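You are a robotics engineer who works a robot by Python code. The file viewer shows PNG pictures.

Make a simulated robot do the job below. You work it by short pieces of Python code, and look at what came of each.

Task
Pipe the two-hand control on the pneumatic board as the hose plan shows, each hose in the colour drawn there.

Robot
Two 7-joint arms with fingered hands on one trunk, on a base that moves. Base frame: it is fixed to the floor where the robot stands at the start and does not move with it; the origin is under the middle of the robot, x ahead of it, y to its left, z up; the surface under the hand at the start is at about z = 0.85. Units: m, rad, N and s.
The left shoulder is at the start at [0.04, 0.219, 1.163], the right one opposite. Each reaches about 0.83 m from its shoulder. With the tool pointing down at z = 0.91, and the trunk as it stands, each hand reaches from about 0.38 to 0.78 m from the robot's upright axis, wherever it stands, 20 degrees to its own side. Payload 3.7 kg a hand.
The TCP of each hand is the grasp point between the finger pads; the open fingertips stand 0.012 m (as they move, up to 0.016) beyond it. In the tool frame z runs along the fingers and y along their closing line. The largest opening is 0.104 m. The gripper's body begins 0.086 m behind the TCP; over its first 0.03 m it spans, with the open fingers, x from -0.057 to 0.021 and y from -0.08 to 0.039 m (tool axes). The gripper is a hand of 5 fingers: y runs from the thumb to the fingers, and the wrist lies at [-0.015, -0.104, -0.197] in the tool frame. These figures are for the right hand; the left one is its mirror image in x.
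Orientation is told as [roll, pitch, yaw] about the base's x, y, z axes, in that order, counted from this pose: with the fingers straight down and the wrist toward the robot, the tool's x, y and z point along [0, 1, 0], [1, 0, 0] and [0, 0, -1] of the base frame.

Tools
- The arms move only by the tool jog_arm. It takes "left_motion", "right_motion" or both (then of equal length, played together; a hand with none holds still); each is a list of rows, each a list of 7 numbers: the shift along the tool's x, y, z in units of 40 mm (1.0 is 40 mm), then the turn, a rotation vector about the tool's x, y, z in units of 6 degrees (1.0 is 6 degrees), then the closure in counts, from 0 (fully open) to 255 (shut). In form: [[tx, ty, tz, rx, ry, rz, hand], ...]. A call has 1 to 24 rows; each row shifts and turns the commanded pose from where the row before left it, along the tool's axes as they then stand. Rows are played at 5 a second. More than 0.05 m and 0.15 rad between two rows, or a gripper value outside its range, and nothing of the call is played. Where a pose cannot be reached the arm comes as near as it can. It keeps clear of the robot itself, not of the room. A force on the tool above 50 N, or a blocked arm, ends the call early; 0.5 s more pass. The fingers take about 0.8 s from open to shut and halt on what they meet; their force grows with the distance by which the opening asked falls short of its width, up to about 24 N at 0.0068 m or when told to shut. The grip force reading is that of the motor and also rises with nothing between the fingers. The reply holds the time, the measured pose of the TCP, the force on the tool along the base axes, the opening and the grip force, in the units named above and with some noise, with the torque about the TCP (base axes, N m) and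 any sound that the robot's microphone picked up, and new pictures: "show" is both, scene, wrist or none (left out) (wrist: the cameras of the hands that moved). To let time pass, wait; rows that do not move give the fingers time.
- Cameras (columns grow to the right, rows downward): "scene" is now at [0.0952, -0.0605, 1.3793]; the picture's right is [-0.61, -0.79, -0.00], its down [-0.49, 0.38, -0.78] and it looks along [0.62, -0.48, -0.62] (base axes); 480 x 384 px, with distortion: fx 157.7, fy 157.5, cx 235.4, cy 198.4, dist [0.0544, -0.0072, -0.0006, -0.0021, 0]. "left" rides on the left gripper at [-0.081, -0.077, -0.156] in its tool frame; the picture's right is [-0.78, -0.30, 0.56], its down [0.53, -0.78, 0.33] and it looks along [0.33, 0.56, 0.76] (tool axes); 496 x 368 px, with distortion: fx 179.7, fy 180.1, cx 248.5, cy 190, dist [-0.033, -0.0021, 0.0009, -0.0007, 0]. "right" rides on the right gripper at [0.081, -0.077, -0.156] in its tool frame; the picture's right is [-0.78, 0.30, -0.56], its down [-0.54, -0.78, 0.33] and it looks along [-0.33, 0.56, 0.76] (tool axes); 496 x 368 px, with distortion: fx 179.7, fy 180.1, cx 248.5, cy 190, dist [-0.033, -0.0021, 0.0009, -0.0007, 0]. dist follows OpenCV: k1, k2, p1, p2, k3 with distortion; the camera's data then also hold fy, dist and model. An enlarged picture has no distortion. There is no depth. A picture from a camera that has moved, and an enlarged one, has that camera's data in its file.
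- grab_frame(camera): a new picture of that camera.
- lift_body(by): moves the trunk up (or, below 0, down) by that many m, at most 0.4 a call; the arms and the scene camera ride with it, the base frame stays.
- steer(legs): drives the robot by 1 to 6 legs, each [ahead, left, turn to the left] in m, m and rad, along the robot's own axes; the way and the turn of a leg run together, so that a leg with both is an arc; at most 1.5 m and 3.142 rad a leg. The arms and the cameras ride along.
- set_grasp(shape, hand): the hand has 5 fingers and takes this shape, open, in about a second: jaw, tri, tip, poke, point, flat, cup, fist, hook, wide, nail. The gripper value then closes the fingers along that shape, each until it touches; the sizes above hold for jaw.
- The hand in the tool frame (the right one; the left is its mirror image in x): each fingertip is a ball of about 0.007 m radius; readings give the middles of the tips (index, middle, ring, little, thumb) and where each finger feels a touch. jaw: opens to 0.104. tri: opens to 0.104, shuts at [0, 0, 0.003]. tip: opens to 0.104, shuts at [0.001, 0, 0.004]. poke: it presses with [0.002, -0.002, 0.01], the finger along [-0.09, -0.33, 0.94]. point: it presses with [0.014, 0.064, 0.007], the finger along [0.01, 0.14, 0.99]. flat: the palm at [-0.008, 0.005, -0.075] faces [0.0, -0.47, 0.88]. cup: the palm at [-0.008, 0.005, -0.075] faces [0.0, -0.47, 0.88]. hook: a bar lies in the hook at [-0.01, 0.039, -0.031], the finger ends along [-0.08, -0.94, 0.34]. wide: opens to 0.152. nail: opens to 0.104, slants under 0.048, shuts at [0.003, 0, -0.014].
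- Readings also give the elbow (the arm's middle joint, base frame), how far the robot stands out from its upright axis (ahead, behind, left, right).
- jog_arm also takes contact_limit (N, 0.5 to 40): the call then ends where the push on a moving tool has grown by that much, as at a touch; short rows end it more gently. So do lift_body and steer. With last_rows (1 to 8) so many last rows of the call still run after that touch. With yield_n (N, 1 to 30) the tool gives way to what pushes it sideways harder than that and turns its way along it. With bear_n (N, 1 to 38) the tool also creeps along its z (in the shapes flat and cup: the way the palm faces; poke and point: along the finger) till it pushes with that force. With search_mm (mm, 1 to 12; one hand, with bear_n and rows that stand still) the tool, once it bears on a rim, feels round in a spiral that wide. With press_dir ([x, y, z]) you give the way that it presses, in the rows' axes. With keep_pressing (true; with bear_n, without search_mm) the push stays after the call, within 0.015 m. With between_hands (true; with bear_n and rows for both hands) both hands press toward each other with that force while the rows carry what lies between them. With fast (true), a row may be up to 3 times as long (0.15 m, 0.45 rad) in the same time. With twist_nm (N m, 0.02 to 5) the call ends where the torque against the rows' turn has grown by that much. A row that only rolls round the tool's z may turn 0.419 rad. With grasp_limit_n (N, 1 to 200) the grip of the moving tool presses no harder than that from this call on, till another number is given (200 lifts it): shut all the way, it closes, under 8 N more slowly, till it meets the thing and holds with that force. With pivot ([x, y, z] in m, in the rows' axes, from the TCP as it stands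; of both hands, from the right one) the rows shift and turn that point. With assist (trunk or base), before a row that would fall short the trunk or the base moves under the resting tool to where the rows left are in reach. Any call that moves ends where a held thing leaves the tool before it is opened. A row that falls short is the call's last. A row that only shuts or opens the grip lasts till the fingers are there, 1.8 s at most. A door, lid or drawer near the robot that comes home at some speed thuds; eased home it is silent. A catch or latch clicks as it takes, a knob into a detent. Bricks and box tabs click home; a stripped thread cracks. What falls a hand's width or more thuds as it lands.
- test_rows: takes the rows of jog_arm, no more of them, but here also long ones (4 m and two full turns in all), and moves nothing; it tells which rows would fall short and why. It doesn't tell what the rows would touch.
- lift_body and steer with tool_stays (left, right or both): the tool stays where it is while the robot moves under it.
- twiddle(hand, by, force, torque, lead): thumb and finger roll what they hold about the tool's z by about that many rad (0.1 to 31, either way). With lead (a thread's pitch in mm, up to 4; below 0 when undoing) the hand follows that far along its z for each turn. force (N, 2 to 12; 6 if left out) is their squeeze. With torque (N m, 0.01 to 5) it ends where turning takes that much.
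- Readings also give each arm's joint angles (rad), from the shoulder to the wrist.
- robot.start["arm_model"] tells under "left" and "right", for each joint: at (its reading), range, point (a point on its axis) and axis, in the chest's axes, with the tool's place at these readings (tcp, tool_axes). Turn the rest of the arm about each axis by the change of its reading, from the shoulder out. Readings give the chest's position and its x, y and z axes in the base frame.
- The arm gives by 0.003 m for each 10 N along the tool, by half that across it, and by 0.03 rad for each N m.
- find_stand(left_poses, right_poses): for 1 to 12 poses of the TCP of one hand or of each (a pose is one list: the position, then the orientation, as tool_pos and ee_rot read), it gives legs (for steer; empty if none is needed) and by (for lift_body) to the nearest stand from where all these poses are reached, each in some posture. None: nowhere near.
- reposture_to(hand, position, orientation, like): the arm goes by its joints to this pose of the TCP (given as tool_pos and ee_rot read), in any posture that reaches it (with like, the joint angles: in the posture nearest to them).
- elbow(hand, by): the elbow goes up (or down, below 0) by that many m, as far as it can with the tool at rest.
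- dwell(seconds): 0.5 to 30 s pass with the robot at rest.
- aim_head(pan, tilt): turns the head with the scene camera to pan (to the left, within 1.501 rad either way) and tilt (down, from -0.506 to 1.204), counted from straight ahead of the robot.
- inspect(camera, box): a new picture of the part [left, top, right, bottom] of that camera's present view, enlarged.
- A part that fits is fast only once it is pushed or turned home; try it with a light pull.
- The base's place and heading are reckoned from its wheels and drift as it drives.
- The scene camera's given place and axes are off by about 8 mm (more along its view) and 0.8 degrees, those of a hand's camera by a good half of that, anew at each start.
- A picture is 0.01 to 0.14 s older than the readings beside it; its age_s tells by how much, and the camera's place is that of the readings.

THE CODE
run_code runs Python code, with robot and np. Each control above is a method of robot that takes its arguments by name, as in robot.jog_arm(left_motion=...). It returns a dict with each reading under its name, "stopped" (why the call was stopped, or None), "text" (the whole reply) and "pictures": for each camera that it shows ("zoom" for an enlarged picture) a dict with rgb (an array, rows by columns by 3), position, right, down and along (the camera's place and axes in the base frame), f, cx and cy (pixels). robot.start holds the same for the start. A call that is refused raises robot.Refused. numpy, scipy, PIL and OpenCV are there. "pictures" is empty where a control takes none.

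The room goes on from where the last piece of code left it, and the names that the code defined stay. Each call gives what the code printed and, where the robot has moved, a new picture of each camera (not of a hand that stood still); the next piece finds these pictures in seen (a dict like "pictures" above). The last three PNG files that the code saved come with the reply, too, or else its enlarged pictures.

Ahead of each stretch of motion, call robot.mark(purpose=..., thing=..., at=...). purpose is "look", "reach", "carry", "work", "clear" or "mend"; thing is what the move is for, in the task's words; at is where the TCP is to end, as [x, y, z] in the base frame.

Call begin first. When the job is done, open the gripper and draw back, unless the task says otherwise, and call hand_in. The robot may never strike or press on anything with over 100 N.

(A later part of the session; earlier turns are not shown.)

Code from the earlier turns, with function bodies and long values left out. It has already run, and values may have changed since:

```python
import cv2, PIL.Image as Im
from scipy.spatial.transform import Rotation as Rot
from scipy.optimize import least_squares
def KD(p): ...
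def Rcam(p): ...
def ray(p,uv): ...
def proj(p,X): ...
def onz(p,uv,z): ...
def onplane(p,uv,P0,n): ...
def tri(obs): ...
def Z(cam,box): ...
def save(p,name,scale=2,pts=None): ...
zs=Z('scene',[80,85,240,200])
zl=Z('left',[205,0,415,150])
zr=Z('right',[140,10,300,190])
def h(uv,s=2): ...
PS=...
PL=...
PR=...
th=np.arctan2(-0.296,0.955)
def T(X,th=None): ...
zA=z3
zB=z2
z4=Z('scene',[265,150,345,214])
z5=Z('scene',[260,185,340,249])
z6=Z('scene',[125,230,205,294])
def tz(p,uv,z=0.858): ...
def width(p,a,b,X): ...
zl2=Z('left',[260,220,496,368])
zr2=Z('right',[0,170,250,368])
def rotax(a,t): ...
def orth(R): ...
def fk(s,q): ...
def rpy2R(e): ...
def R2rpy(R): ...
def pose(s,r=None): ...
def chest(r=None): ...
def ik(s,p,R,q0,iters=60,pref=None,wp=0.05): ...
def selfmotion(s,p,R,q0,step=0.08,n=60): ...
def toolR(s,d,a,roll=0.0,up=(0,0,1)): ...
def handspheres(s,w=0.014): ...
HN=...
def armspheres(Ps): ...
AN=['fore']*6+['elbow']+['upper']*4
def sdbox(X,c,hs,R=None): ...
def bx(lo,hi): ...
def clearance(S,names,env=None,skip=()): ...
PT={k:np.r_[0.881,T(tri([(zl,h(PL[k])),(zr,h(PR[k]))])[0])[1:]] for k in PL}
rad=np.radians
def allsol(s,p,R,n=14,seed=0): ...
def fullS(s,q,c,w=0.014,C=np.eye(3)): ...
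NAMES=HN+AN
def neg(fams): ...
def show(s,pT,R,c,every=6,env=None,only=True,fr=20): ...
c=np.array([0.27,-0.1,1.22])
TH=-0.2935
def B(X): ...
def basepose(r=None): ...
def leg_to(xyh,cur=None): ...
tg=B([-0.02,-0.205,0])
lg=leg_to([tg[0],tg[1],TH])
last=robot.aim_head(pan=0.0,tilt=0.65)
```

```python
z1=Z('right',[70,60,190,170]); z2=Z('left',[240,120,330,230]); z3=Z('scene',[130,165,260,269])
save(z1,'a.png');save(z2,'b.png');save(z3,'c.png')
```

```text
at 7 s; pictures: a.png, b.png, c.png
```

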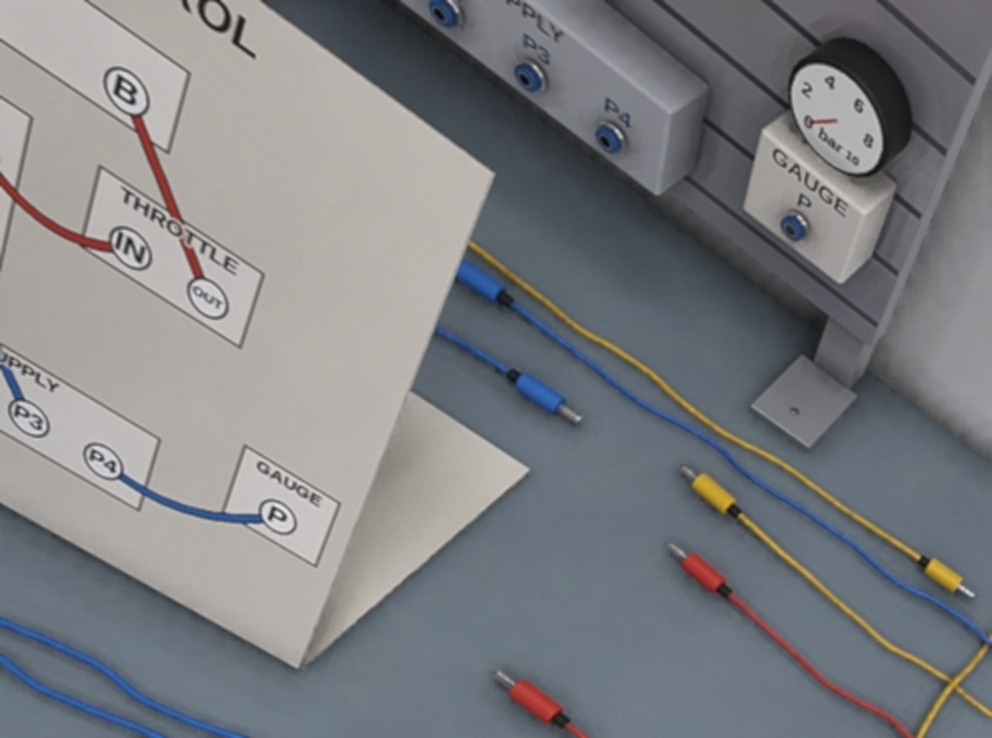

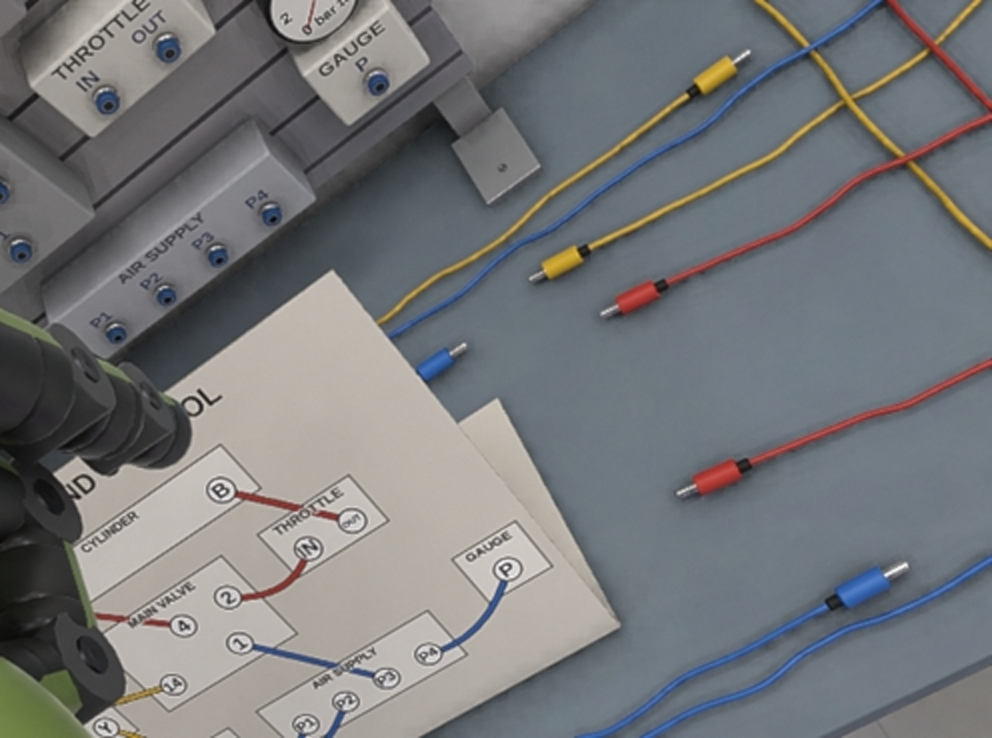

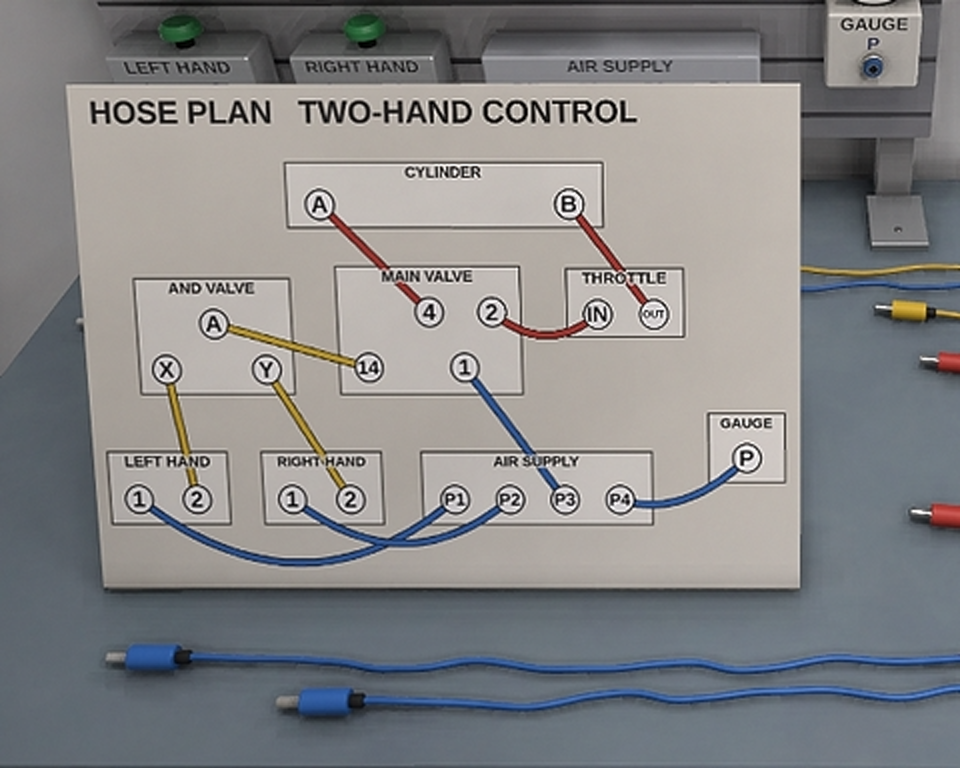

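```python
def Zat(cam,uv,fac=6):
    W,H=(480,384) if cam=='scene' else (496,368)
    w,hh=W/fac,H/fac
    x=min(max(uv[0]-w/2,0),W-w);y=min(max(uv[1]-hh/2,0),H-hh)
    return Z(cam,[float(x),float(y),float(x+w),float(y+hh)])
def frame(cam): return robot.grab_frame(camera=cam)['pictures'][cam]
F={c:frame(c) for c in ('scene','left','right')}
a=Zat('scene',proj(F['scene'],B(PT['m2'])));b=Zat('left',proj(F['left'],B(PT['P4'])));c_=Zat('right',proj(F['right'],B(PT['P2'])))
for z,n in ((a,'a'),(b,'b'),(c_,'c')):
    save(z,n+'.png',2,proj(z,B(np.array(list(PT.values()))))); print(z['f'],z['cx'],z['cy'],z['position'])
```

```text
957.7 424.1 484.1 [ 0.0357 -0.2294  1.439 ]
1069.6 231.4 414.3 [ 0.1528 -0.4077  1.5888]
915.6 942.8 893.5 [ 0.1121 -0.5536  1.5951]
at 7 s; pictures: a.png, b.png, c.png
```

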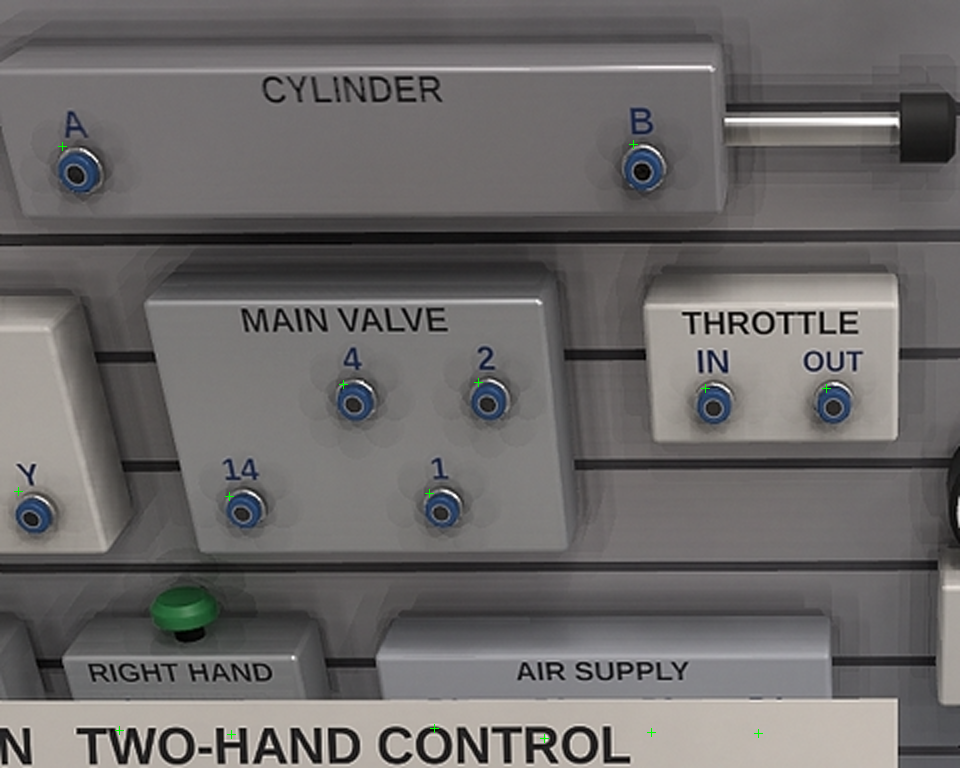

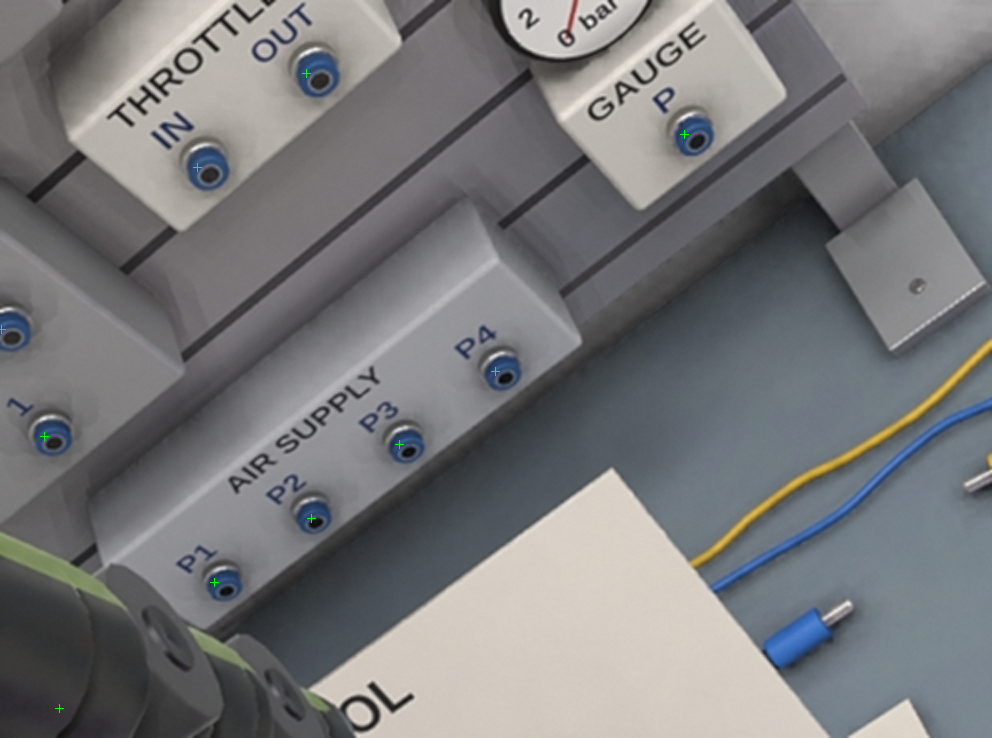

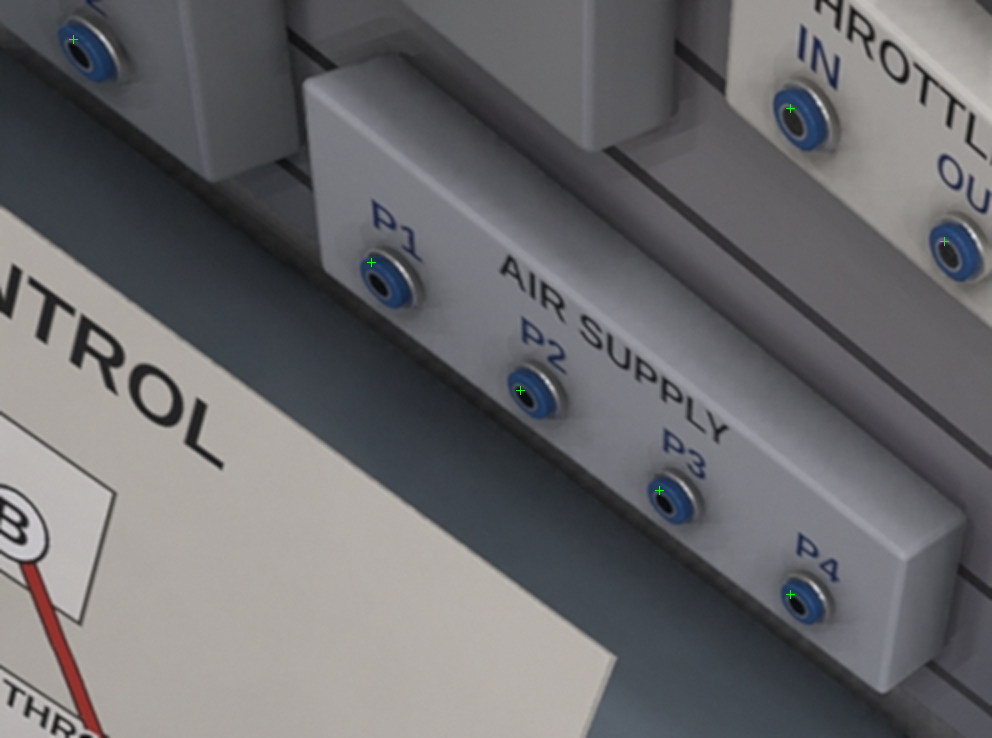

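```python
from scipy import ndimage as ndi
def find_port(z,uv,rpx,win=1.6):
    im=z['rgb'].astype(float);H,W=im.shape[:2]
    R=int(rpx*(win+1.6))+2;x0,y0=int(uv[0])-R,int(uv[1])-R
    if uv[0]<rpx*1.3 or uv[1]<rpx*1.3 or uv[0]>W-rpx*1.3 or uv[1]>H-rpx*1.3: return None
    xa,ya=max(x0,0),max(y0,0);sub=im[ya:y0+2*R+1,xa:x0+2*R+1]
    k=4;sub=cv2.resize(sub,None,fx=k,fy=k,interpolation=cv2.INTER_CUBIC)
    r,g,b=sub[...,0],sub[...,1],sub[...,2]
    blue=((b-r)>0.33*b)&(b>45)&((g-r)>0.1*b)
    lab,n=ndi.label(blue);best=None
    for i in range(1,n+1):
        m=lab==i;A=m.sum()
        if A<0.25*np.pi*(rpx*k)**2*0.5 or A>2.2*np.pi*(rpx*k)**2: continue
        pts=np.argwhere(m)[:,::-1].astype(np.int32);hull=np.zeros(m.shape,np.uint8);cv2.fillConvexPoly(hull,cv2.convexHull(pts),1)
        inner=(hull>0)&~m; il,ni=ndi.label(ndi.binary_opening(inner,iterations=2))
        if ni==0: continue
        j=1+np.argmax([(il==t).sum() for t in range(1,ni+1)]);inn=il==j
        fr=inn.sum()/hull.sum()
        if fr<0.1 or fr>0.55: continue
        edge=ndi.binary_dilation(inn,iterations=3)&~inn
        if (edge&m).sum()<0.62*edge.sum(): continue
        gray=sub.mean(2);lo=np.percentile(gray[inn],10);hi=max(np.percentile(gray[inn],92),lo+12)
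        w=np.clip((0.5*(lo+hi)-gray)/(0.25*(hi-lo))+0.5,0,1)*ndi.binary_erosion(inn,iterations=1)
        if lo>70 or w.sum()<1: continue
        cy,cx=ndi.center_of_mass(w);c=np.array([(cx+.5)/k-.5+xa,(cy+.5)/k-.5+ya]);dd=np.linalg.norm(c-uv)
        if dd<win*rpx and (best is None or dd<best[0]): best=(dd,c)
    return None if best is None else best[1]
CAL={c:np.zeros(6) for c in ('scene','left','right')}
STAND={0:np.array([0,0,-TH]),1:np.array([0,0,-TH])}   # base frame -> world: x,y,theta
stand=1
LM={k:v.copy() for k,v in PT.items()}
OBS=[];SHOTS=[]
def b2w(X,st=None):
    s=STAND[stand if st is None else st];return np.array(X)@rotax([0,0,1],s[2]).T+[s[0],s[1],0]
def w2b(X,st=None):
    s=STAND[stand if st is None else st];return (np.array(X)-[s[0],s[1],0])@rotax([0,0,1],s[2])
def Rb2w(st=None): return rotax([0,0,1],STAND[stand if st is None else st][2])
def wpic(p,cam,st=None,dn=None):
    R=Rcam(p);c=CAL[cam];o=np.array(p['position'])+R@c[3:];R=R@Rot.from_rotvec(c[:3]).as_matrix()
    if dn is not None: o=o+R@dn[3:];R=R@Rot.from_rotvec(dn[:3]).as_matrix()
    R=Rb2w(st)@R;q=dict(p);q.update(position=b2w(o,st),right=R[:,0],down=R[:,1],along=R[:,2],cam=cam,raw=p);return q
def add_obs(shot,name,z,uv,sig=None):
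    K,d=KD(z);n=cv2.undistortPointsIter(np.array([[uv]],float),K,d,None,None,(3,100,1e-10))[0,0]
    v=np.r_[n,1];v/=np.linalg.norm(v)
    OBS.append(dict(shot=shot,name=name,v=v,sig=(sig or 0.6)/z['f']))
def new_shot(cam,z,st=None):
    SHOTS.append(dict(cam=cam,stand=stand if st is None else st,o=np.array(z['position']),R=Rcam(z),dn=np.zeros(6)));return len(SHOTS)-1
USED=set()
def infov(fw,cam,X):
    W,H=(480,384) if cam=='scene' else (496,368)
    d=X-fw['position'];d=d/np.linalg.norm(d)
    if d@fw['along']<0.4: return None
    uv=proj(fw,X);return uv if (6<uv[0]<W-6 and 6<uv[1]<H-6) else None
def survey(cams=('scene','left','right'),win=2.0,dbg=False):
    tiles=[]
    for cam in cams:
        f=frame(cam);fw=wpic(f,cam);shot=None
        todo={k:infov(fw,cam,LM[k]) for k in PT if k not in USED};todo={k:v for k,v in todo.items() if v is not None}
        got=[]
        while todo:
            k0=min(todo,key=lambda k:todo[k][0]);near=[k for k in todo if todo[k][0]-todo[k0][0]<50 and abs(todo[k][1]-todo[k0][1])<20]
            P=np.array([todo[k] for k in near]);z=Zat(cam,(P.min(0)+P.max(0))/2);zw=wpic(z,cam)
            for k in near:
                del todo[k];dv=LM[k]-zw['position'];dist=np.linalg.norm(dv)
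                if dv[0]/dist<0.35: continue
                uv=proj(zw,LM[k]);rpx=0.0075*z['f']/(dv@zw['along'])
                c=find_port(z,uv,rpx,win)
                if c is not None:
                    if shot is None: shot=new_shot(cam,z)
                    add_obs(shot,k,z,c,max(0.5,rpx*0.04));got.append(k)
                    if dbg:
                        M=np.array([[64/(2*rpx)/1,0,0],[0,64/(2*rpx),0]])*0.6;M[:,2]=32-M[0,0]*c
                        t=cv2.warpAffine(z['rgb'],M,(64,64),flags=cv2.INTER_CUBIC);t[32,32]=(0,255,0);t[31:34,32]=(0,255,0);t[32,31:34]=(0,255,0);tiles.append(t)
        print(cam,len(got),got)
    if dbg and tiles:
        while len(tiles)%10: tiles.append(np.zeros((64,64,3),np.uint8))
        save(np.vstack([np.hstack(tiles[i:i+10]) for i in range(0,len(tiles),10)]),'tiles.png',1.5)
for cam,z,P in (('scene',zs,PS),('left',zl,PL),('right',zr,PR)):
    sh=new_shot(cam,z,0)
    for k,uv in P.items():
        if (cam,k)!=('right','gP'): add_obs(sh,k,z,h(uv),0.7)
for i in range(3): f=frame('right');print(f['position'],f['along'],f['right'])
survey(dbg=True)
```

```text
[ 0.1121 -0.5536  1.5951] [ 0.4381 -0.4775 -0.7616] [ 0.0642 -0.8285  0.5563]
[ 0.1121 -0.5536  1.5951] [ 0.4381 -0.4775 -0.7616] [ 0.0642 -0.8285  0.5563]
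[ 0.1121 -0.5536  1.5951] [ 0.4381 -0.4775 -0.7616] [ 0.0642 -0.8285  0.5563]
scene 12 ['aA', 'aX', 'aY', 'm4', 'm14', 'm1', 'cA', 'cB', 'm2', 'tI', 'tO', 'gP']
left 12 ['cA', 'm4', 'm2', 'm1', 'cB', 'tI', 'tO', 'P1', 'P2', 'P3', 'P4', 'gP']
right 11 ['m2', 'm1', 'R1', 'R2', 'tI', 'P1', 'P2', 'P3', 'gP', 'P4', 'tO']
at 7 s; pictures: tiles.png
```

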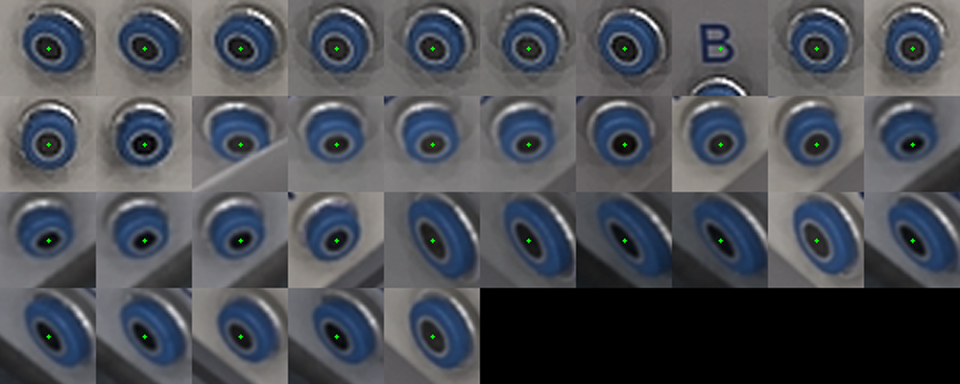

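```python
OBS[:]=[o for o in OBS if not (o['name']=='cB' and SHOTS[o['shot']]['cam']=='scene' and SHOTS[o['shot']]['stand']==1)]
ZP=0.857
PLUG={'Al':('b',0.484,0.148,90),'Ar':('b',0.4875,-0.347,-90),'Bl':('b',0.458,0.042,90),'Br':('b',0.471,-0.453,-90),'Cr':('b',0.823,-0.612,-90),'Dl':('b',0.769,0.304,90),
 'Er':('y',0.847,-0.454,-92),'Fl':('y',0.786,-0.301,82),'Fr':('y',0.79,-0.736,-86),'Gf':('y',0.939,-0.499,5),'Gn':('y',0.506,-0.503,180),'Hf':('r',0.906,-0.567,2),'Hn':('r',0.472,-0.57,185),
 'Il':('r',0.728,-0.331,81),'Ir':('r',0.666,-0.762,-100),'Jl':('r',0.588,-0.313,81),'Jr':('r',0.537,-0.747,-98),'Dr':('b',0.77,-0.19,-90),'Cl':('b',0.82,-0.117,90)}
COL={k:v[0] for k,v in PLUG.items()};YAW={k:[rad(v[3])+0.007*0] for k,v in PLUG.items()}
for k,v in PLUG.items(): LM[k]=np.r_[T(T([v[1],v[2],ZP],-th))[:2],ZP]
ONTABLE=set(PLUG)
def colmask(im,col):
    im=im.astype(float);r,g,b=im[...,0],im[...,1],im[...,2]
    if col=='b': return ((b-r)>0.45*b)&(b>40)&((b-g)>0.22*b)
    if col=='r': return ((r-g)>0.36*r)&((r-b)>0.3*r)&(r>50)
    return ((r-b)>0.35*r)&((g-b)>0.22*r)&(r>60)&(g>0.6*r)
_ang=np.linspace(0,2*np.pi,36,endpoint=False);_N=np.c_[np.cos(_ang),np.sin(_ang)]
def cylpts(c,d,t0=-0.0135,t1=0.0135,r=0.007):
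    d=d/np.linalg.norm(d);e1=np.cross(d,[0.1,0.2,1]);e1/=np.linalg.norm(e1);e2=np.cross(d,e1)
    ring=r*(np.outer(_N[:,0],e1)+np.outer(_N[:,1],e2));return np.vstack([c+t0*d+ring,c+t1*d+ring])
def find_plug(zw,X,yaw,col,win=0.03):
    k=2;im=cv2.resize(zw['rgb'],None,fx=k,fy=k,interpolation=cv2.INTER_CUBIC);m=colmask(im,col)
    sc_=zw['f']/((X-zw['position'])@zw['along'])*k;uv=(proj(zw,X)+.5)*k-.5
    ro=max(2,int(0.0038*sc_));se=cv2.getStructuringElement(cv2.MORPH_ELLIPSE,(2*ro+1,2*ro+1))
    m=ndi.binary_fill_holes(cv2.morphologyEx(m.astype(np.uint8),cv2.MORPH_CLOSE,np.ones((3,3),np.uint8)))
    core=cv2.morphologyEx(m.astype(np.uint8),cv2.MORPH_OPEN,se);lab,n=ndi.label(core)
    if n==0: return None
    cs=np.array(ndi.center_of_mass(core,lab,range(1,n+1)))[:,::-1];i=np.linalg.norm(cs-uv,axis=1).argmin()
    if np.linalg.norm(cs[i]-uv)>win*sc_: return None
    mm=ndi.binary_dilation(lab==i+1,iterations=max(2,int(ro*0.6)))&m
    pts=(np.argwhere(mm)[:,::-1]+.5)/k-.5
    H,W=zw['rgb'].shape[:2]
    if pts.min()<1 or pts[:,0].max()>W-2 or pts[:,1].max()>H-2: return None
    sup=(pts@_N.T).max(0)+0.25;X0=onz(zw,(cs[i]+.5)/k-.5,X[2])
    def res(p): return (proj(zw,cylpts(np.r_[p[:2],X[2]],np.array([np.cos(p[2]),np.sin(p[2]),0])))@_N.T).max(0)+p[3]-sup
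    s=least_squares(res,[X0[0],X0[1],yaw,0],x_scale=[1e-3,1e-3,0.05,1],diff_step=None,loss='soft_l1')
    rms=np.sqrt(np.mean(s.fun**2))/(sc_/k)
    return np.r_[s.x[:2],X[2]],s.x[2],rms,s.x[3]/(sc_/k)
def obs_plug(cam,z,k,shot,st=None,verbose=True,win=0.03):
    zw=wpic(z,cam,st);f=find_plug(zw,LM[k],np.median(YAW[k]),COL[k],win)
    if f is None or f[2]>0.0009 or abs(f[3])>0.0012: 
        if verbose and f is not None: print('  rej',cam,k,f)
        return False
    add_obs(shot,k,z,proj(zw,f[0]),max(0.6,0.0004*z['f']/np.linalg.norm(f[0]-zw['position'])));YAW[k].append(f[1])
    if verbose: print('  ',cam,k,f[0],round(np.degrees(f[1]),1),round(f[2]*1e3,2),round(f[3]*1e3,2))
    return True
def survey_plugs(keys=None,cams=('scene','left','right'),verbose=True,win=0.03):
    for cam in cams:
        f=frame(cam);fw=wpic(f,cam);shot=None
        for i,s_ in enumerate(SHOTS):
            if s_['cam']==cam and s_['stand']==stand and np.allclose(s_['o'],f['position']) and np.allclose(s_['R'],Rcam(f)): shot=i
        if shot is None: shot=new_shot(cam,f)
        for k in (keys or sorted(ONTABLE)):
            uv=infov(fw,cam,LM[k])
            if uv is None or any(o['shot']==shot and o['name']==k for o in OBS): continue
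            dist=np.linalg.norm(LM[k]-fw['position'])
            obs_plug(cam,Zat(cam,uv,6 if dist>0.35 else 3),k,shot,verbose=verbose,win=win)
survey_plugs()
for k in sorted(ONTABLE):
    for z in (zA,zB,z4,z5,z6):
        if infov(wpic(z,'scene',0),'scene',LM[k]) is not None and k not in('Dr','Cl') and obs_plug('scene',z,k,0,0): break
for cam,sh in (('left',1),('right',2)):
    z=zl2 if cam=='left' else zr2
    for k in sorted(ONTABLE):
        if infov(wpic(z,cam,0),cam,LM[k]) is not None and k not in('Dr','Cl'): obs_plug(cam,z,k,sh,0)
```

```text
scene Al [0.4834 0.1427 0.857 ] 87.8 0.49 -0.9
   scene Ar [ 0.4864 -0.3521  0.857 ] -88.9 0.25 -0.47
   scene Bl [0.457  0.0369 0.857 ] 88.9 0.38 -0.7
   scene Br [ 0.4701 -0.4586  0.857 ] -87.4 0.25 -0.63
   scene Cr [ 0.8239 -0.6189  0.857 ] -91.7 0.47 -0.88
   scene Er [ 0.8481 -0.4619  0.857 ] -91.5 0.43 -0.8
   scene Fl [ 0.7878 -0.3089  0.857 ] 82.0 0.35 -0.56
  rej scene Fr (array([ 0.7916, -0.7454,  0.857 ]), np.float64(-1.461220134707407), np.float64(0.0008341155765524095), np.float64(-0.0013521385576615))
  rej scene Gf (array([ 0.9414, -0.5076,  0.857 ]), np.float64(0.028478865083068954), np.float64(0.000966087659587499), np.float64(-0.0012328386652283678))
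   scene Gn [ 0.5051 -0.5092  0.857 ] 176.3 0.39 -0.68
  rej scene Hf (array([ 0.9075, -0.5758,  0.857 ]), np.float64(-0.04271922450307862), np.float64(0.0009982700243544593), np.float64(-0.001483578276030452))
   scene Hn [ 0.4715 -0.5763  0.857 ] 180.4 0.52 -0.87
   scene Il [ 0.7289 -0.3381  0.857 ] 81.1 0.36 -0.64
  rej scene Ir (array([ 0.6654, -0.7708,  0.857 ]), np.float64(-1.7393437557717444), np.float64(0.0007290301073650833), np.float64(-0.001310146383320778))
   scene Jl [ 0.5875 -0.3187  0.857 ] 83.1 0.31 -0.6
  rej scene Jr (array([ 0.5356, -0.7543,  0.857 ]), np.float64(-1.6488513357306605), np.float64(0.0008010620912118124), np.float64(-0.0014918115935561873))
   left Ar [ 0.4844 -0.3512  0.857 ] -89.9 0.36 -0.58
   left Bl [0.4567 0.0425 0.857 ] 90.7 0.3 -0.37
   left Br [ 0.4675 -0.4584  0.857 ] -88.8 0.25 -0.56
   left Cr [ 0.8243 -0.6205  0.857 ] -90.0 0.35 -0.7
   left Dr [ 0.7777 -0.1925  0.857 ] -90.1 0.34 -0.37
   left Er [ 0.8499 -0.4627  0.857 ] -89.5 0.3 -0.45
   left Fl [ 0.7901 -0.3079  0.857 ] 81.0 0.27 -0.31
   left Fr [ 0.7906 -0.7469  0.857 ] -87.7 0.79 -1.03
   left Gf [ 0.9423 -0.5094  0.857 ] 2.7 0.77 -0.53
   left Gn [ 0.502  -0.5095  0.857 ] 175.9 0.24 -0.33
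   left Hf [ 0.9081 -0.5781  0.857 ] -0.6 0.63 -0.78
   left Hn [ 0.4675 -0.5772  0.857 ] 181.3 0.33 -0.5
   left Il [ 0.7301 -0.3374  0.857 ] 80.4 0.29 -0.41
   left Ir [ 0.6632 -0.7721  0.857 ] -101.6 0.61 -0.97
   left Jl [ 0.587  -0.3177  0.857 ] 82.8 0.31 -0.44
  rej left Jr (array([ 0.532 , -0.7548,  0.857 ]), np.float64(-1.6685141362416802), np.float64(0.0008532981239049054), np.float64(-0.0013592029647004464))
   right Ar [ 0.4871 -0.3559  0.857 ] -90.0 0.33 -0.42
   right Br [ 0.4704 -0.4633  0.857 ] -88.9 0.32 -0.41
   right Cl [ 0.8287 -0.1236  0.857 ] 89.9 0.86 -0.88
   right Cr [ 0.8305 -0.6257  0.857 ] -88.9 0.25 -0.3
   right Dr [ 0.7809 -0.1962  0.857 ] -89.8 0.34 -0.37
   right Er [ 0.8555 -0.4664  0.857 ] -89.3 0.35 -0.35
   right Fl [ 0.7944 -0.3117  0.857 ] 80.8 0.26 -0.29
   right Fr [ 0.7976 -0.7535  0.857 ] -86.7 0.34 -0.36
   right Gf [ 0.9498 -0.5137  0.857 ] 3.5 0.8 -0.72
   right Gn [ 0.5052 -0.515   0.857 ] 177.5 0.25 -0.31
   right Hf [ 0.9155 -0.5832  0.857 ] -0.8 0.73 -0.84
   right Hn [ 0.4714 -0.5828  0.857 ] 182.7 0.31 -0.38
   right Il [ 0.7342 -0.3415  0.857 ] 80.1 0.26 -0.4
   right Ir [ 0.6687 -0.779   0.857 ] -100.5 0.24 -0.37
   right Jl [ 0.5899 -0.322   0.857 ] 82.7 0.23 -0.46
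   right Jr [ 0.5371 -0.7616  0.857 ] -96.3 0.22 -0.43
   scene Al [0.4857 0.1446 0.857 ] 89.1 0.37 -0.72
   scene Ar [ 0.486  -0.3505  0.857 ] -91.1 0.43 -0.81
   scene Bl [0.4587 0.0389 0.857 ] 90.6 0.27 -0.54
   scene Br [ 0.469  -0.4569  0.857 ] -89.0 0.66 -1.05
  rej scene Cr (array([ 0.8204, -0.6173,  0.857 ]), np.float64(-1.5528365154899766), np.float64(0.0007561378100041341), np.float64(-0.001309708722878473))
  rej scene Cr (array([ 0.82 , -0.617,  0.857]), np.float64(-1.5556093390591368), np.float64(0.0007717709062722285), np.float64(-0.0012388093237494086))
   scene Dl [0.7736 0.2991 0.857 ] 92.8 0.49 -1.17
   scene Er [ 0.8454 -0.4611  0.857 ] -90.8 0.61 -1.04
   scene Fl [ 0.7864 -0.3079  0.857 ] 80.8 0.31 -0.65
  rej scene Fr (array([ 0.7878, -0.7431,  0.857 ]), np.float64(-1.5068933209152937), np.float64(0.00098249992172739), np.float64(-0.0013171569424553114))
  rej scene Gf (array([ 0.9379, -0.5064,  0.857 ]), np.float64(0.03222571716741196), np.float64(0.0010244430832117392), np.float64(-0.0011716545846011564))
   scene Gn [ 0.5036 -0.5069  0.857 ] 177.4 0.33 -0.7
  rej scene Hf (array([ 0.9033, -0.5742,  0.857 ]), np.float64(-0.03738810365356525), np.float64(0.001006747440698694), np.float64(-0.001401554415209233))
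  rej scene Hf (array([ 0.9035, -0.5739,  0.857 ]), np.float64(-0.038291325966078704), np.float64(0.0009599971707971991), np.float64(-0.0014763341396623946))
   scene Hn [ 0.4698 -0.574   0.857 ] 181.5 0.42 -0.82
   scene Il [ 0.7276 -0.3368  0.857 ] 80.1 0.35 -0.8
  rej scene Ir (array([ 0.6621, -0.7684,  0.857 ]), np.float64(-1.7828905771754775), np.float64(0.0008326433511850344), np.float64(-0.0014921644047368187))
  rej scene Jr (array([ 0.5327, -0.752 ,  0.857 ]), np.float64(-1.6314243258346817), np.float64(0.0010109278694211974), np.float64(-0.001626765257827601))
  rej scene Jr (array([ 0.5329, -0.7519,  0.857 ]), np.float64(-1.6219047165094296), np.float64(0.001001457144367546), np.float64(-0.0014555237950912086))
  rej left Al (array([0.4862, 0.147 , 0.857 ]), np.float64(1.558363734977788), np.float64(0.0011138849295464666), np.float64(0.00015286702349019172))
   left Bl [0.458  0.0407 0.857 ] 91.7 0.74 -0.44
  rej right Ar (array([ 0.4861, -0.3528,  0.857 ]), np.float64(-1.5718677633788358), np.float64(0.001172809540290162), np.float64(0.0002959519890406478))
   right Bl [0.4593 0.0403 0.857 ] 89.1 0.49 -0.38
   right Br [ 0.469  -0.4615  0.857 ] -89.0 0.42 -0.51
  rej right Fl (array([ 0.7934, -0.3139,  0.857 ]), np.float64(1.413906914372152), np.float64(0.0013634855154394936), np.float64(0.0004014407775888079))
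   right Hn [ 0.4698 -0.5806  0.857 ] 181.3 0.89 -0.84
  rej right Il (array([ 0.7328, -0.3431,  0.857 ]), np.float64(1.4331144146510835), np.float64(0.0013909065671672295), np.float64(-0.00014350394643741426))
  rej right Jl (array([ 0.5886, -0.3224,  0.857 ]), np.float64(1.4490988128474778), np.float64(0.0011506728564382057), np.float64(-0.00027837393727597916))
at 7 s; pictures: 124_zoom.png, 125_zoom.png, 126_zoom.png
```

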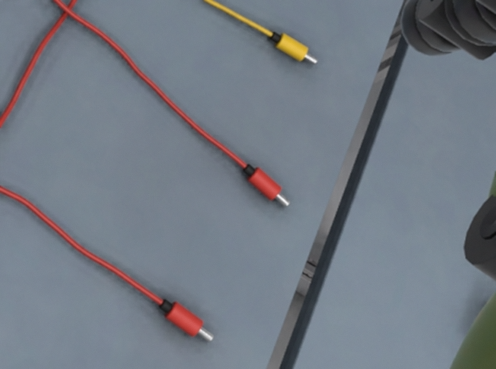

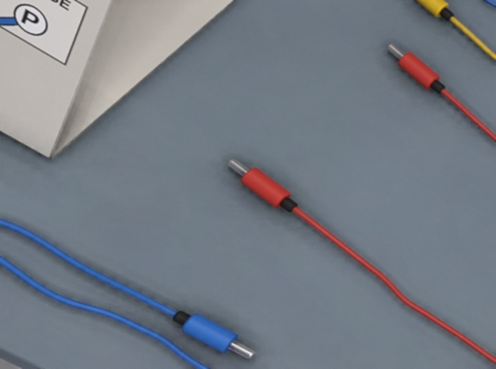

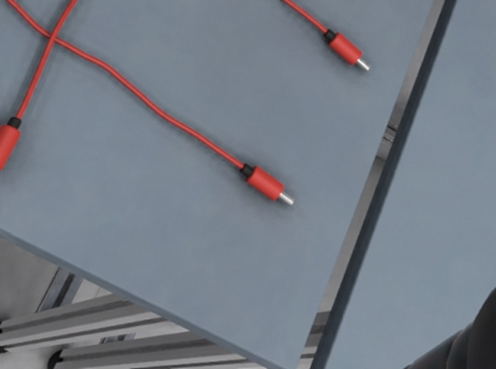

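```python
def cylpts(c,d,t0=-0.013,t1=0.013,r=0.007):
    d=d/np.linalg.norm(d);e1=np.cross(d,[0.1,0.2,1]);e1/=np.linalg.norm(e1);e2=np.cross(d,e1)
    ring=(np.outer(_N[:,0],e1)+np.outer(_N[:,1],e2));b=0.001
    return np.vstack([c+t0*d+ring*(r-b),c+(t0+b)*d+ring*r,c+(t1-b)*d+ring*r,c+t1*d+ring*(r-b)])
from scipy.sparse import lil_matrix
TOUCH=[]  # (name, stand, point in base frame, sigma[3])
UP=[0.881];ZT=[0.857];ZPRIOR=[0.857,0.003]
def bundle(verbose=True):
    names=sorted({o['name'] for o in OBS});sts=sorted(STAND);cams=['scene','left','right']
    x0=np.r_[np.concatenate([CAL[c] for c in cams]),np.concatenate([STAND[s] for s in sts]),np.concatenate([LM[n] for n in names]),np.concatenate([s['dn'] for s in SHOTS]),UP[0],ZT[0]]
    iS=18;iL=iS+3*len(sts);iD=iL+3*len(names)
    osh=np.array([o['shot'] for o in OBS]);onm=np.array([names.index(o['name']) for o in OBS]);V=np.array([o['v'] for o in OBS]);sg=np.array([o['sig'] for o in OBS])
    E1=np.cross(V,[0,1,0]);E1/=np.linalg.norm(E1,axis=1)[:,None];E2=np.cross(V,E1)
    sc_=np.array([cams.index(s['cam']) for s in SHOTS]);ss=np.array([sts.index(s['stand']) for s in SHOTS]);So=np.array([s['o'] for s in SHOTS]);SR=np.array([s['R'] for s in SHOTS])
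    ip=[i for i,n in enumerate(names) if n in PT];it=[i for i,n in enumerate(names) if n in PLUG]
    calsig=np.array([[.008,.008,.008,.005,.005,.008],[.005,.005,.005,.003,.003,.005],[.005,.005,.005,.003,.003,.005]])
    dns=np.array([[.0012]*3+[.0004]*3 for s in SHOTS])
    def res(x,full=False):
        C=x[:18].reshape(3,6);St=x[iS:iL].reshape(-1,3);Lm=x[iL:iD].reshape(-1,3);D=x[iD:-2].reshape(-1,6)
        o=So+np.einsum('nij,nj->ni',SR,C[sc_,3:]);R=SR@Rot.from_rotvec(C[sc_,:3]).as_matrix()
        o=o+np.einsum('nij,nj->ni',R,D[:,3:]);R=R@Rot.from_rotvec(D[:,:3]).as_matrix()
        Rz=Rot.from_rotvec(np.outer(St[ss,2],[0,0,1])).as_matrix();o=np.einsum('nij,nj->ni',Rz,o)+np.c_[St[ss,:2],np.zeros(len(ss))];R=Rz@R
        d=np.einsum('nji,nj->ni',R[osh],Lm[onm]-o[osh]);dist=np.linalg.norm(d,axis=1);d/=dist[:,None]
        e=np.c_[(d*E1).sum(1),(d*E2).sum(1)]
        if full: return e*dist[:,None],e/sg[:,None]
        r=e/sg[:,None];n=np.linalg.norm(r,axis=1)+1e-9;r=r*(np.sqrt(8*(np.sqrt(1+n*n/4)-1))/n)[:,None]
        out=[r.ravel(),(C/calsig).ravel(),(D/dns).ravel(),St[0,:2]/1e-4,(Lm[ip,0]-x[-2])/0.0003,(Lm[it,2]-x[-1])/0.0003,[(x[-1]-ZPRIOR[0])/ZPRIOR[1]],((St[1:]-St[:-1])/[0.02,0.02,0.03]).ravel()]
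        for n_,st,P,sig in TOUCH:
            s_=St[sts.index(st)];out.append((rotax([0,0,1],s_[2])@P+[s_[0],s_[1],0]-Lm[names.index(n_)])/sig)
        return np.concatenate(out)
    x=x0.copy()
    for itn in range(12):
        r0=res(x);J=np.empty((len(r0),len(x)))
        for j in range(len(x)):
            xx=x.copy();xx[j]+=1e-6;J[:,j]=(res(xx)-r0)/1e-6
        dx=np.linalg.solve(J.T@J+1e-3*np.eye(len(x)),-J.T@r0);x=x+dx
        if np.abs(dx).max()<3e-5: break
    for i,c in enumerate(cams): CAL[c]=x[6*i:6*i+6]
    for i,s in enumerate(sts): STAND[s]=x[iS+3*i:iS+3*i+3]
    for i,n in enumerate(names): LM[n]=x[iL+3*i:iL+3*i+3]
    for i,s in enumerate(SHOTS): s['dn']=x[iD+6*i:iD+6*i+6]
    UP[0],ZT[0]=x[-2],x[-1];e,rn=res(x,True);en=np.linalg.norm(e,axis=1)
    if verbose:
        print('n',len(OBS),'rms mm',np.sqrt((en**2).mean())*1e3,'chi',np.sqrt((rn**2).mean()),'UP',UP,'ZT',ZT,'stand',STAND[stand])
        for c in cams: print(c,CAL[c])
        print('worst',[(OBS[i]['name'],OBS[i]['shot'],round(en[i]*1e3,1)) for i in np.argsort(-np.linalg.norm(rn,axis=1))[:5]], 'dn',np.abs([s['dn'] for s in SHOTS]).max(0))
bundle()
print(STAND)
for k in sorted(LM): print(k,LM[k],np.round(np.degrees(np.median(YAW[k])),1) if k in YAW else '')
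```

```text
n 140 rms mm 0.5823372648520989 chi 0.37355292852310384 UP [np.float64(0.8756373976197431)] ZT [np.float64(0.8575800215953917)] stand [0.002  0.004  0.2922]
scene [ 0.003  -0.0009  0.0049  0.0003  0.0001 -0.0076]
left [-0.0003  0.0013 -0.0002 -0.0007 -0.      0.0016]
right [-0.0028 -0.0057  0.0027 -0.0013 -0.0011  0.0025]
worst [('Bl', 1, np.float64(2.3)), ('tO', 0, np.float64(1.8)), ('Bl', 2, np.float64(2.3)), ('P1', 2, np.float64(1.9)), ('Bl', 4, np.float64(0.6))] dn [0.0011 0.0007 0.0009 0.0001 0.0001 0.0001]
{0: array([0.    , 0.    , 0.2986]), 1: array([0.002 , 0.004 , 0.2922])}
Al [0.4863 0.1516 0.8576] 89.1
Ar [ 0.4866 -0.3483  0.8576] -90.0
Bl [0.459  0.0445 0.8576] 90.3
Br [ 0.4695 -0.4552  0.8576] -88.9
Cl [ 0.8277 -0.1181  0.8576] 89.9
Cr [ 0.8256 -0.6177  0.8576] -90.0
Dl [0.7794 0.3093 0.8576] 91.4
Dr [ 0.7796 -0.1903  0.8576] -90.0
Er [ 0.8513 -0.46    0.8576] -90.8
Fl [ 0.7919 -0.3056  0.8576] 81.0
Fr [ 0.792  -0.7441  0.8576] -86.7
Gf [ 0.9441 -0.507   0.8576] 3.5
Gn [ 0.5042 -0.5063  0.8575] 177.4
Hf [ 0.9097 -0.5756  0.8576] -0.6
Hn [ 0.4699 -0.5737  0.8575] 181.4
Il [ 0.732  -0.3349  0.8575] 80.4
Ir [ 0.6645 -0.769   0.8576] -100.5
Jl [ 0.5891 -0.3149  0.8576] 82.8
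Jr [ 0.5341 -0.7515  0.8576] -97.1
L1 [0.8756 0.2783 0.9864] 
L2 [0.8756 0.2261 0.9856] 
P1 [ 0.8757 -0.0097  0.9852] 
P2 [ 0.8756 -0.06    0.9852] 
P3 [ 0.8756 -0.1102  0.9852] 
P4 [ 0.8757 -0.1603  0.9852] 
R1 [0.8756 0.1382 0.9858] 
R2 [0.8756 0.0851 0.9857] 
aA [0.8756 0.2003 1.1411] 
aX [0.8756 0.2454 1.101 ] 
aY [0.8756 0.1552 1.1011] 
cA [0.8756 0.1003 1.2431] 
cB [ 0.8757 -0.1203  1.2429] 
gP [ 0.8756 -0.2758  1.0223] 
m1 [ 0.8756 -0.023   1.1028] 
m14 [0.8756 0.0631 1.1029] 
m2 [ 0.8756 -0.0492  1.1509] 
m4 [0.8756 0.007  1.1509] 
tI [ 0.8756 -0.1434  1.1487] 
tO [ 0.8756 -0.1936  1.1487]
at 7 s; pictures: none, as the robot has not moved
```

```python
from scipy.spatial.transform import Slerp
def wpose(s,r=None):
    p,R=pose(s,r);return b2w(p),Rb2w()@R
def wchest(r=None):
    c,C=chest(r);return b2w(c),Rb2w()@C
def cnt(w): return float(np.clip(255*(1-w/0.104),0,255))
GR={'left':0.0,'right':0.0}
def densify(start,wps,g0,vp=0.04,vr=0.13,n=None,smooth=True):
    """wps: list of (p,R[,grip]); returns list of (p,R,g), eased at both ends, corners rounded"""
    P=[start[0]]+[np.array(w[0],float) for w in wps];Rs=[start[1]]+[w[1] for w in wps];G=[g0]
    for w in wps: G.append(w[2] if len(w)>2 and w[2] is not None else G[-1])
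    seg=[max(np.linalg.norm(P[i+1]-P[i])/vp,Rot.from_matrix(Rs[i].T@Rs[i+1]).magnitude()/vr,1e-3) for i in range(len(P)-1)]
    S=np.r_[0,np.cumsum(seg)];need=int(np.ceil(S[-1]*1.0))+(2 if S[-1]>2 else 0)
    if n is None: return max(need,1)
    w=np.ones(n)
    if n>=4: w[0]=0.45;w[-1]=0.35;w[-2]=0.8;w[1]=0.85
    t=np.cumsum(w)/w.sum()*S[-1];t[-1]=S[-1];t=np.minimum(t,S[-1])
    sl=Slerp(S,Rot.from_matrix(np.array(Rs)));P=np.array(P)
    return [(np.array([np.interp(x,S,P[:,j]) for j in range(3)]),sl(x).as_matrix(),float(np.interp(x,S,G))) for x in t]
def torows(start,tr):
    p,R=start;rows=[]
    for p2,R2,g in tr:
        rows.append([float(v) for v in np.r_[R.T@(p2-p)/0.04,Rot.from_matrix(R.T@R2).as_rotvec()/rad(6),g]]);p,R=p2,R2
    return rows
def plan(left=None,right=None,vp=0.04,vr=0.13,n=None):
    W={s:w for s,w in (('left',left),('right',right)) if w}
    n=n or max(densify(wpose(s),w,GR[s],vp,vr) for s,w in W.items())
    return {s:densify(wpose(s),w,GR[s],vp,vr,n) for s,w in W.items()}
def simulate(tr,env=None,skip=(),fr=0,every=3,q0=None):
    c,C=wchest()
    for s,t in tr.items():
        q=np.array(last[s+'_joint angles'] if q0 is None else q0[s]);worst=(9,)
        for i,(p,R,g) in enumerate(t):
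            q,e=ik(s,C.T@(p-c),C.T@R,q);S,Ps=fullS(s,q,c,0.052*(1-g/255)+0.007,C);cl=clearance(S[fr:],NAMES[fr:],env,skip)
            if cl[0]<worst[0]: worst=cl+(i,)
            if every and (i%every==0 or i==len(t)-1): print(' ',s,i,np.round(q,2),'el',np.round(Ps[3],2),'e',round(e,3),cl)
        print(s,'worst',worst)
def test(tr):
    rows={s+'_motion':torows(wpose(s),t)[:24] for s,t in tr.items()};print(robot.test_rows(**rows)['text'])
def state(sides=('left','right')):
    c,C=wchest()
    for s in sides:
        p,R=wpose(s);q=last[s+'_joint angles'];S,Ps=fullS(s,q,c,last[s+'_grip_width']/2+0.007,C)
        print(s,'p',p,'d',plugdir(s,R),'F',np.round(Rb2w()@last[s+'_contact_force'],1),'w',last[s+'_grip_width'],'gf',last[s+'_gripper_force'],'\n   q',np.round(q,2),'el',np.round(Ps[3],3),clearance(S[20:],NAMES[20:]))
    print('t',last['t'],'chest',c,'stopped',last['stopped'],{k:v for k,v in last.items() if 'sound' in k or 'touch' in k})
LEAN=rad(35)
def plugdir(s,R): return R@np.array([(-1 if s=='right' else 1)*np.cos(LEAN),0,np.sin(LEAN)])
def run(tr,**kw):
    global last
    n=len(next(iter(tr.values())));rows={s:torows(wpose(s),t) for s,t in tr.items()}
    k=int(np.ceil(n/24));m=int(np.ceil(n/k))
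    for i in range(0,n,m):
        last=robot.jog_arm(**{s+'_motion':r_[i:i+m] for s,r_ in rows.items()},**kw)
        for s in rows: GR[s]=rows[s][i:i+m][-1][6]
        if last['stopped']: print('STOPPED',last['stopped']);break
    return last
def pickpose(s,k,dz=0.0,back=0.001):
    yaw=np.median(YAW[k]);d=np.array([np.cos(yaw),np.sin(yaw),0]);R=toolR(s,d,LEAN)
    return LM[k]-back*d-R@np.array([0,0,0.003])+[0,0,dz],R
pl,Rl=pickpose('left','Bl',0.06);pr,Rr_=pickpose('right','Br',0.06)
tr=plan(left=[(pl+[-0.03,-0.03,0.12],Rl,cnt(0.03)),(pl,Rl,cnt(0.021))],right=[(pr+[-0.03,0,0.12],Rr_,cnt(0.03)),(pr,Rr_,cnt(0.021))])
print(len(tr['left']));simulate(tr);test(tr)
```

```text
18
  left 0 [ 2.53  0.07 -1.39  1.25  1.8  -1.87  1.23] el [0.21 0.02 1.48] e 0.0 (0.3989, 'plan', 'itip')
  left 3 [ 2.41  0.25 -1.47  1.63  1.75 -1.83  1.31] el [0.23 0.08 1.46] e 0.0 (0.3314, 'plan', 'itip')
  left 6 [ 2.3   0.39 -1.6   1.92  1.61 -1.78  1.35] el [0.25 0.12 1.42] e 0.0 (0.2733, 'plan', 'itip')
  left 9 [ 2.18  0.5  -1.79  2.12  1.4  -1.73  1.37] el [0.26 0.15 1.38] e 0.0 (0.2203, 'plan', 'itip')
  left 12 [ 2.04  0.57 -2.03  2.19  1.1  -1.68  1.38] el [0.28 0.17 1.34] e 0.0 (0.1662, 'plan', 'iPIP')
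  left 15 [ 1.84  0.58 -2.21  2.08  0.82 -1.56  1.44] el [0.29 0.18 1.28] e 0.0 (0.0999, 'plan', 'iPIP')
  left 17 [ 1.75  0.57 -2.26  2.01  0.73 -1.5   1.47] el [0.3  0.17 1.26] e 0.0 (0.0596, 'table', 'ttip')
left worst (0.0596, 'table', 'ttip', 17)
  right 0 [ 0.06  2.27  0.67  1.45  2.13 -1.61  0.3 ] el [ 0.03 -0.66  1.44] e 0.0 (0.5147, 'table', 'upper')
  right 3 [ 0.06  2.22  0.59  1.82  1.96 -1.42  0.49] el [ 0.03 -0.67  1.42] e 0.0 (0.4602, 'plan', 'itip')
  right 6 [-0.06  2.28  0.52  2.1   1.73 -1.23  0.75] el [ 0.06 -0.66  1.43] e 0.0 (0.3819, 'table', 'itip')
  right 9 [-0.32  2.48  0.49  2.24  1.42 -1.09  1.13] el [ 0.13 -0.61  1.46] e 0.0 (0.2883, 'table', 'itip')
  right 12 [-0.84  2.55  0.73  2.22  1.08 -1.38  1.39] el [ 0.24 -0.59  1.39] e 0.0 (0.1942, 'table', 'ttip')
  right 15 [-1.13  2.55  0.75  2.08  0.84 -1.41  1.5 ] el [ 0.28 -0.59  1.32] e 0.035 (0.116, 'table', 'ttip')
  right 17 [-1.13  2.55  0.68  2.01  0.78 -1.35  1.58] el [ 0.28 -0.59  1.32] e 0.081 (0.1075, 'table', 'ttip')
right worst (0.1075, 'table', 'ttip', 17)
right hand would fall short: row 16, 17, 18 (row 16: joint 1, 2 at its end (1 is at the shoulder); short by 0.017 m and 0.0 rad; another posture of the arm reaches the last pose; with assist the robot looks for a place from which the rows are in reach)
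left fingertips at the last pose, as now bent (base frame): [[0.502, -0.11, 0.919], [0.437, -0.112, 0.965], [0.436, -0.103, 0.981], [0.438, -0.096, 0.992], [0.389, -0.076, 0.919]]
right fingertips at the last pose, as now bent (base frame): [[0.37, -0.587, 0.919], [0.316, -0.551, 0.965], [0.31, -0.558, 0.981], [0.308, -0.564, 0.993], [0.256, -0.556, 0.92]]
at 7 s; pictures: scene
```

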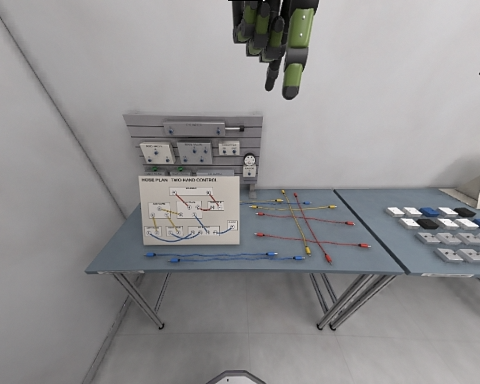

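```python
def jointpath(s,pW,RW,like,n=10,pr=True):
    c,C=wchest();q1,e=ik(s,C.T@(pW-c),C.T@RW,like);q0=np.array(last[s+'_joint angles'])
    for t in np.linspace(0,1,n+1):
        q=q0+(q1-q0)*t;S,Ps=fullS(s,q,c,0.05,C)
        if pr: print(np.round(q,2),np.round(S[0,:3],2),'el',np.round(Ps[3],2),clearance(S,NAMES))
    return q1,e
pr2,_=pickpose('right','Br',0.12)
qr,e=jointpath('right',pr2,Rr_,[1.3,0.7,-1.7,1.95,0.45,-1.6,1.1]);print(e)
```

```text
[ 0.06  2.3   0.68  1.38  2.15 -1.64  0.27] [ 0.4  -0.57  1.44] el [ 0.03 -0.65  1.44] (0.5154, 'table', 'upper')
[ 0.19  2.15  0.45  1.44  2.   -1.65  0.35] [ 0.38 -0.67  1.37] el [ 0.01 -0.68  1.4 ] (0.5123, 'table', 'upper')
[ 0.33  1.99  0.22  1.51  1.84 -1.67  0.42] [ 0.37 -0.74  1.29] el [ 0.01 -0.71  1.35] (0.4389, 'table', 'itip')
[ 0.47  1.84 -0.01  1.58  1.68 -1.68  0.5 ] [ 0.36 -0.77  1.2 ] el [ 0.01 -0.73  1.31] (0.3514, 'table', 'itip')
[ 0.6   1.69 -0.25  1.65  1.53 -1.69  0.57] [ 0.37 -0.77  1.12] el [ 0.03 -0.74  1.26] (0.2671, 'table', 'itip')
[ 0.74  1.54 -0.48  1.72  1.37 -1.71  0.65] [ 0.39 -0.75  1.05] el [ 0.06 -0.74  1.22] (0.1942, 'table', 'itip')
[ 0.88  1.38 -0.71  1.79  1.21 -1.72  0.73] [ 0.41 -0.7   1.  ] el [ 0.09 -0.73  1.19] (0.1394, 'table', 'itip')
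[ 1.01  1.23 -0.94  1.85  1.06 -1.73  0.8 ] [ 0.44 -0.65  0.96] el [ 0.14 -0.72  1.17] (0.1079, 'table', 'itip')
[ 1.15  1.08 -1.18  1.92  0.9  -1.75  0.88] [ 0.47 -0.58  0.95] el [ 0.18 -0.69  1.16] (0.0968, 'table', 'itip')
[ 1.29  0.93 -1.41  1.99  0.75 -1.76  0.95] [ 0.5  -0.52  0.96] el [ 0.23 -0.66  1.17] (0.1026, 'table', 'itip')
[ 1.42  0.78 -1.64  2.06  0.59 -1.77  1.03] [ 0.52 -0.45  0.98] el [ 0.27 -0.63  1.18] (0.1197, 'table', 'ttip')
2.6498150609536044e-07
at 7 s; pictures: none, as the robot has not moved
```

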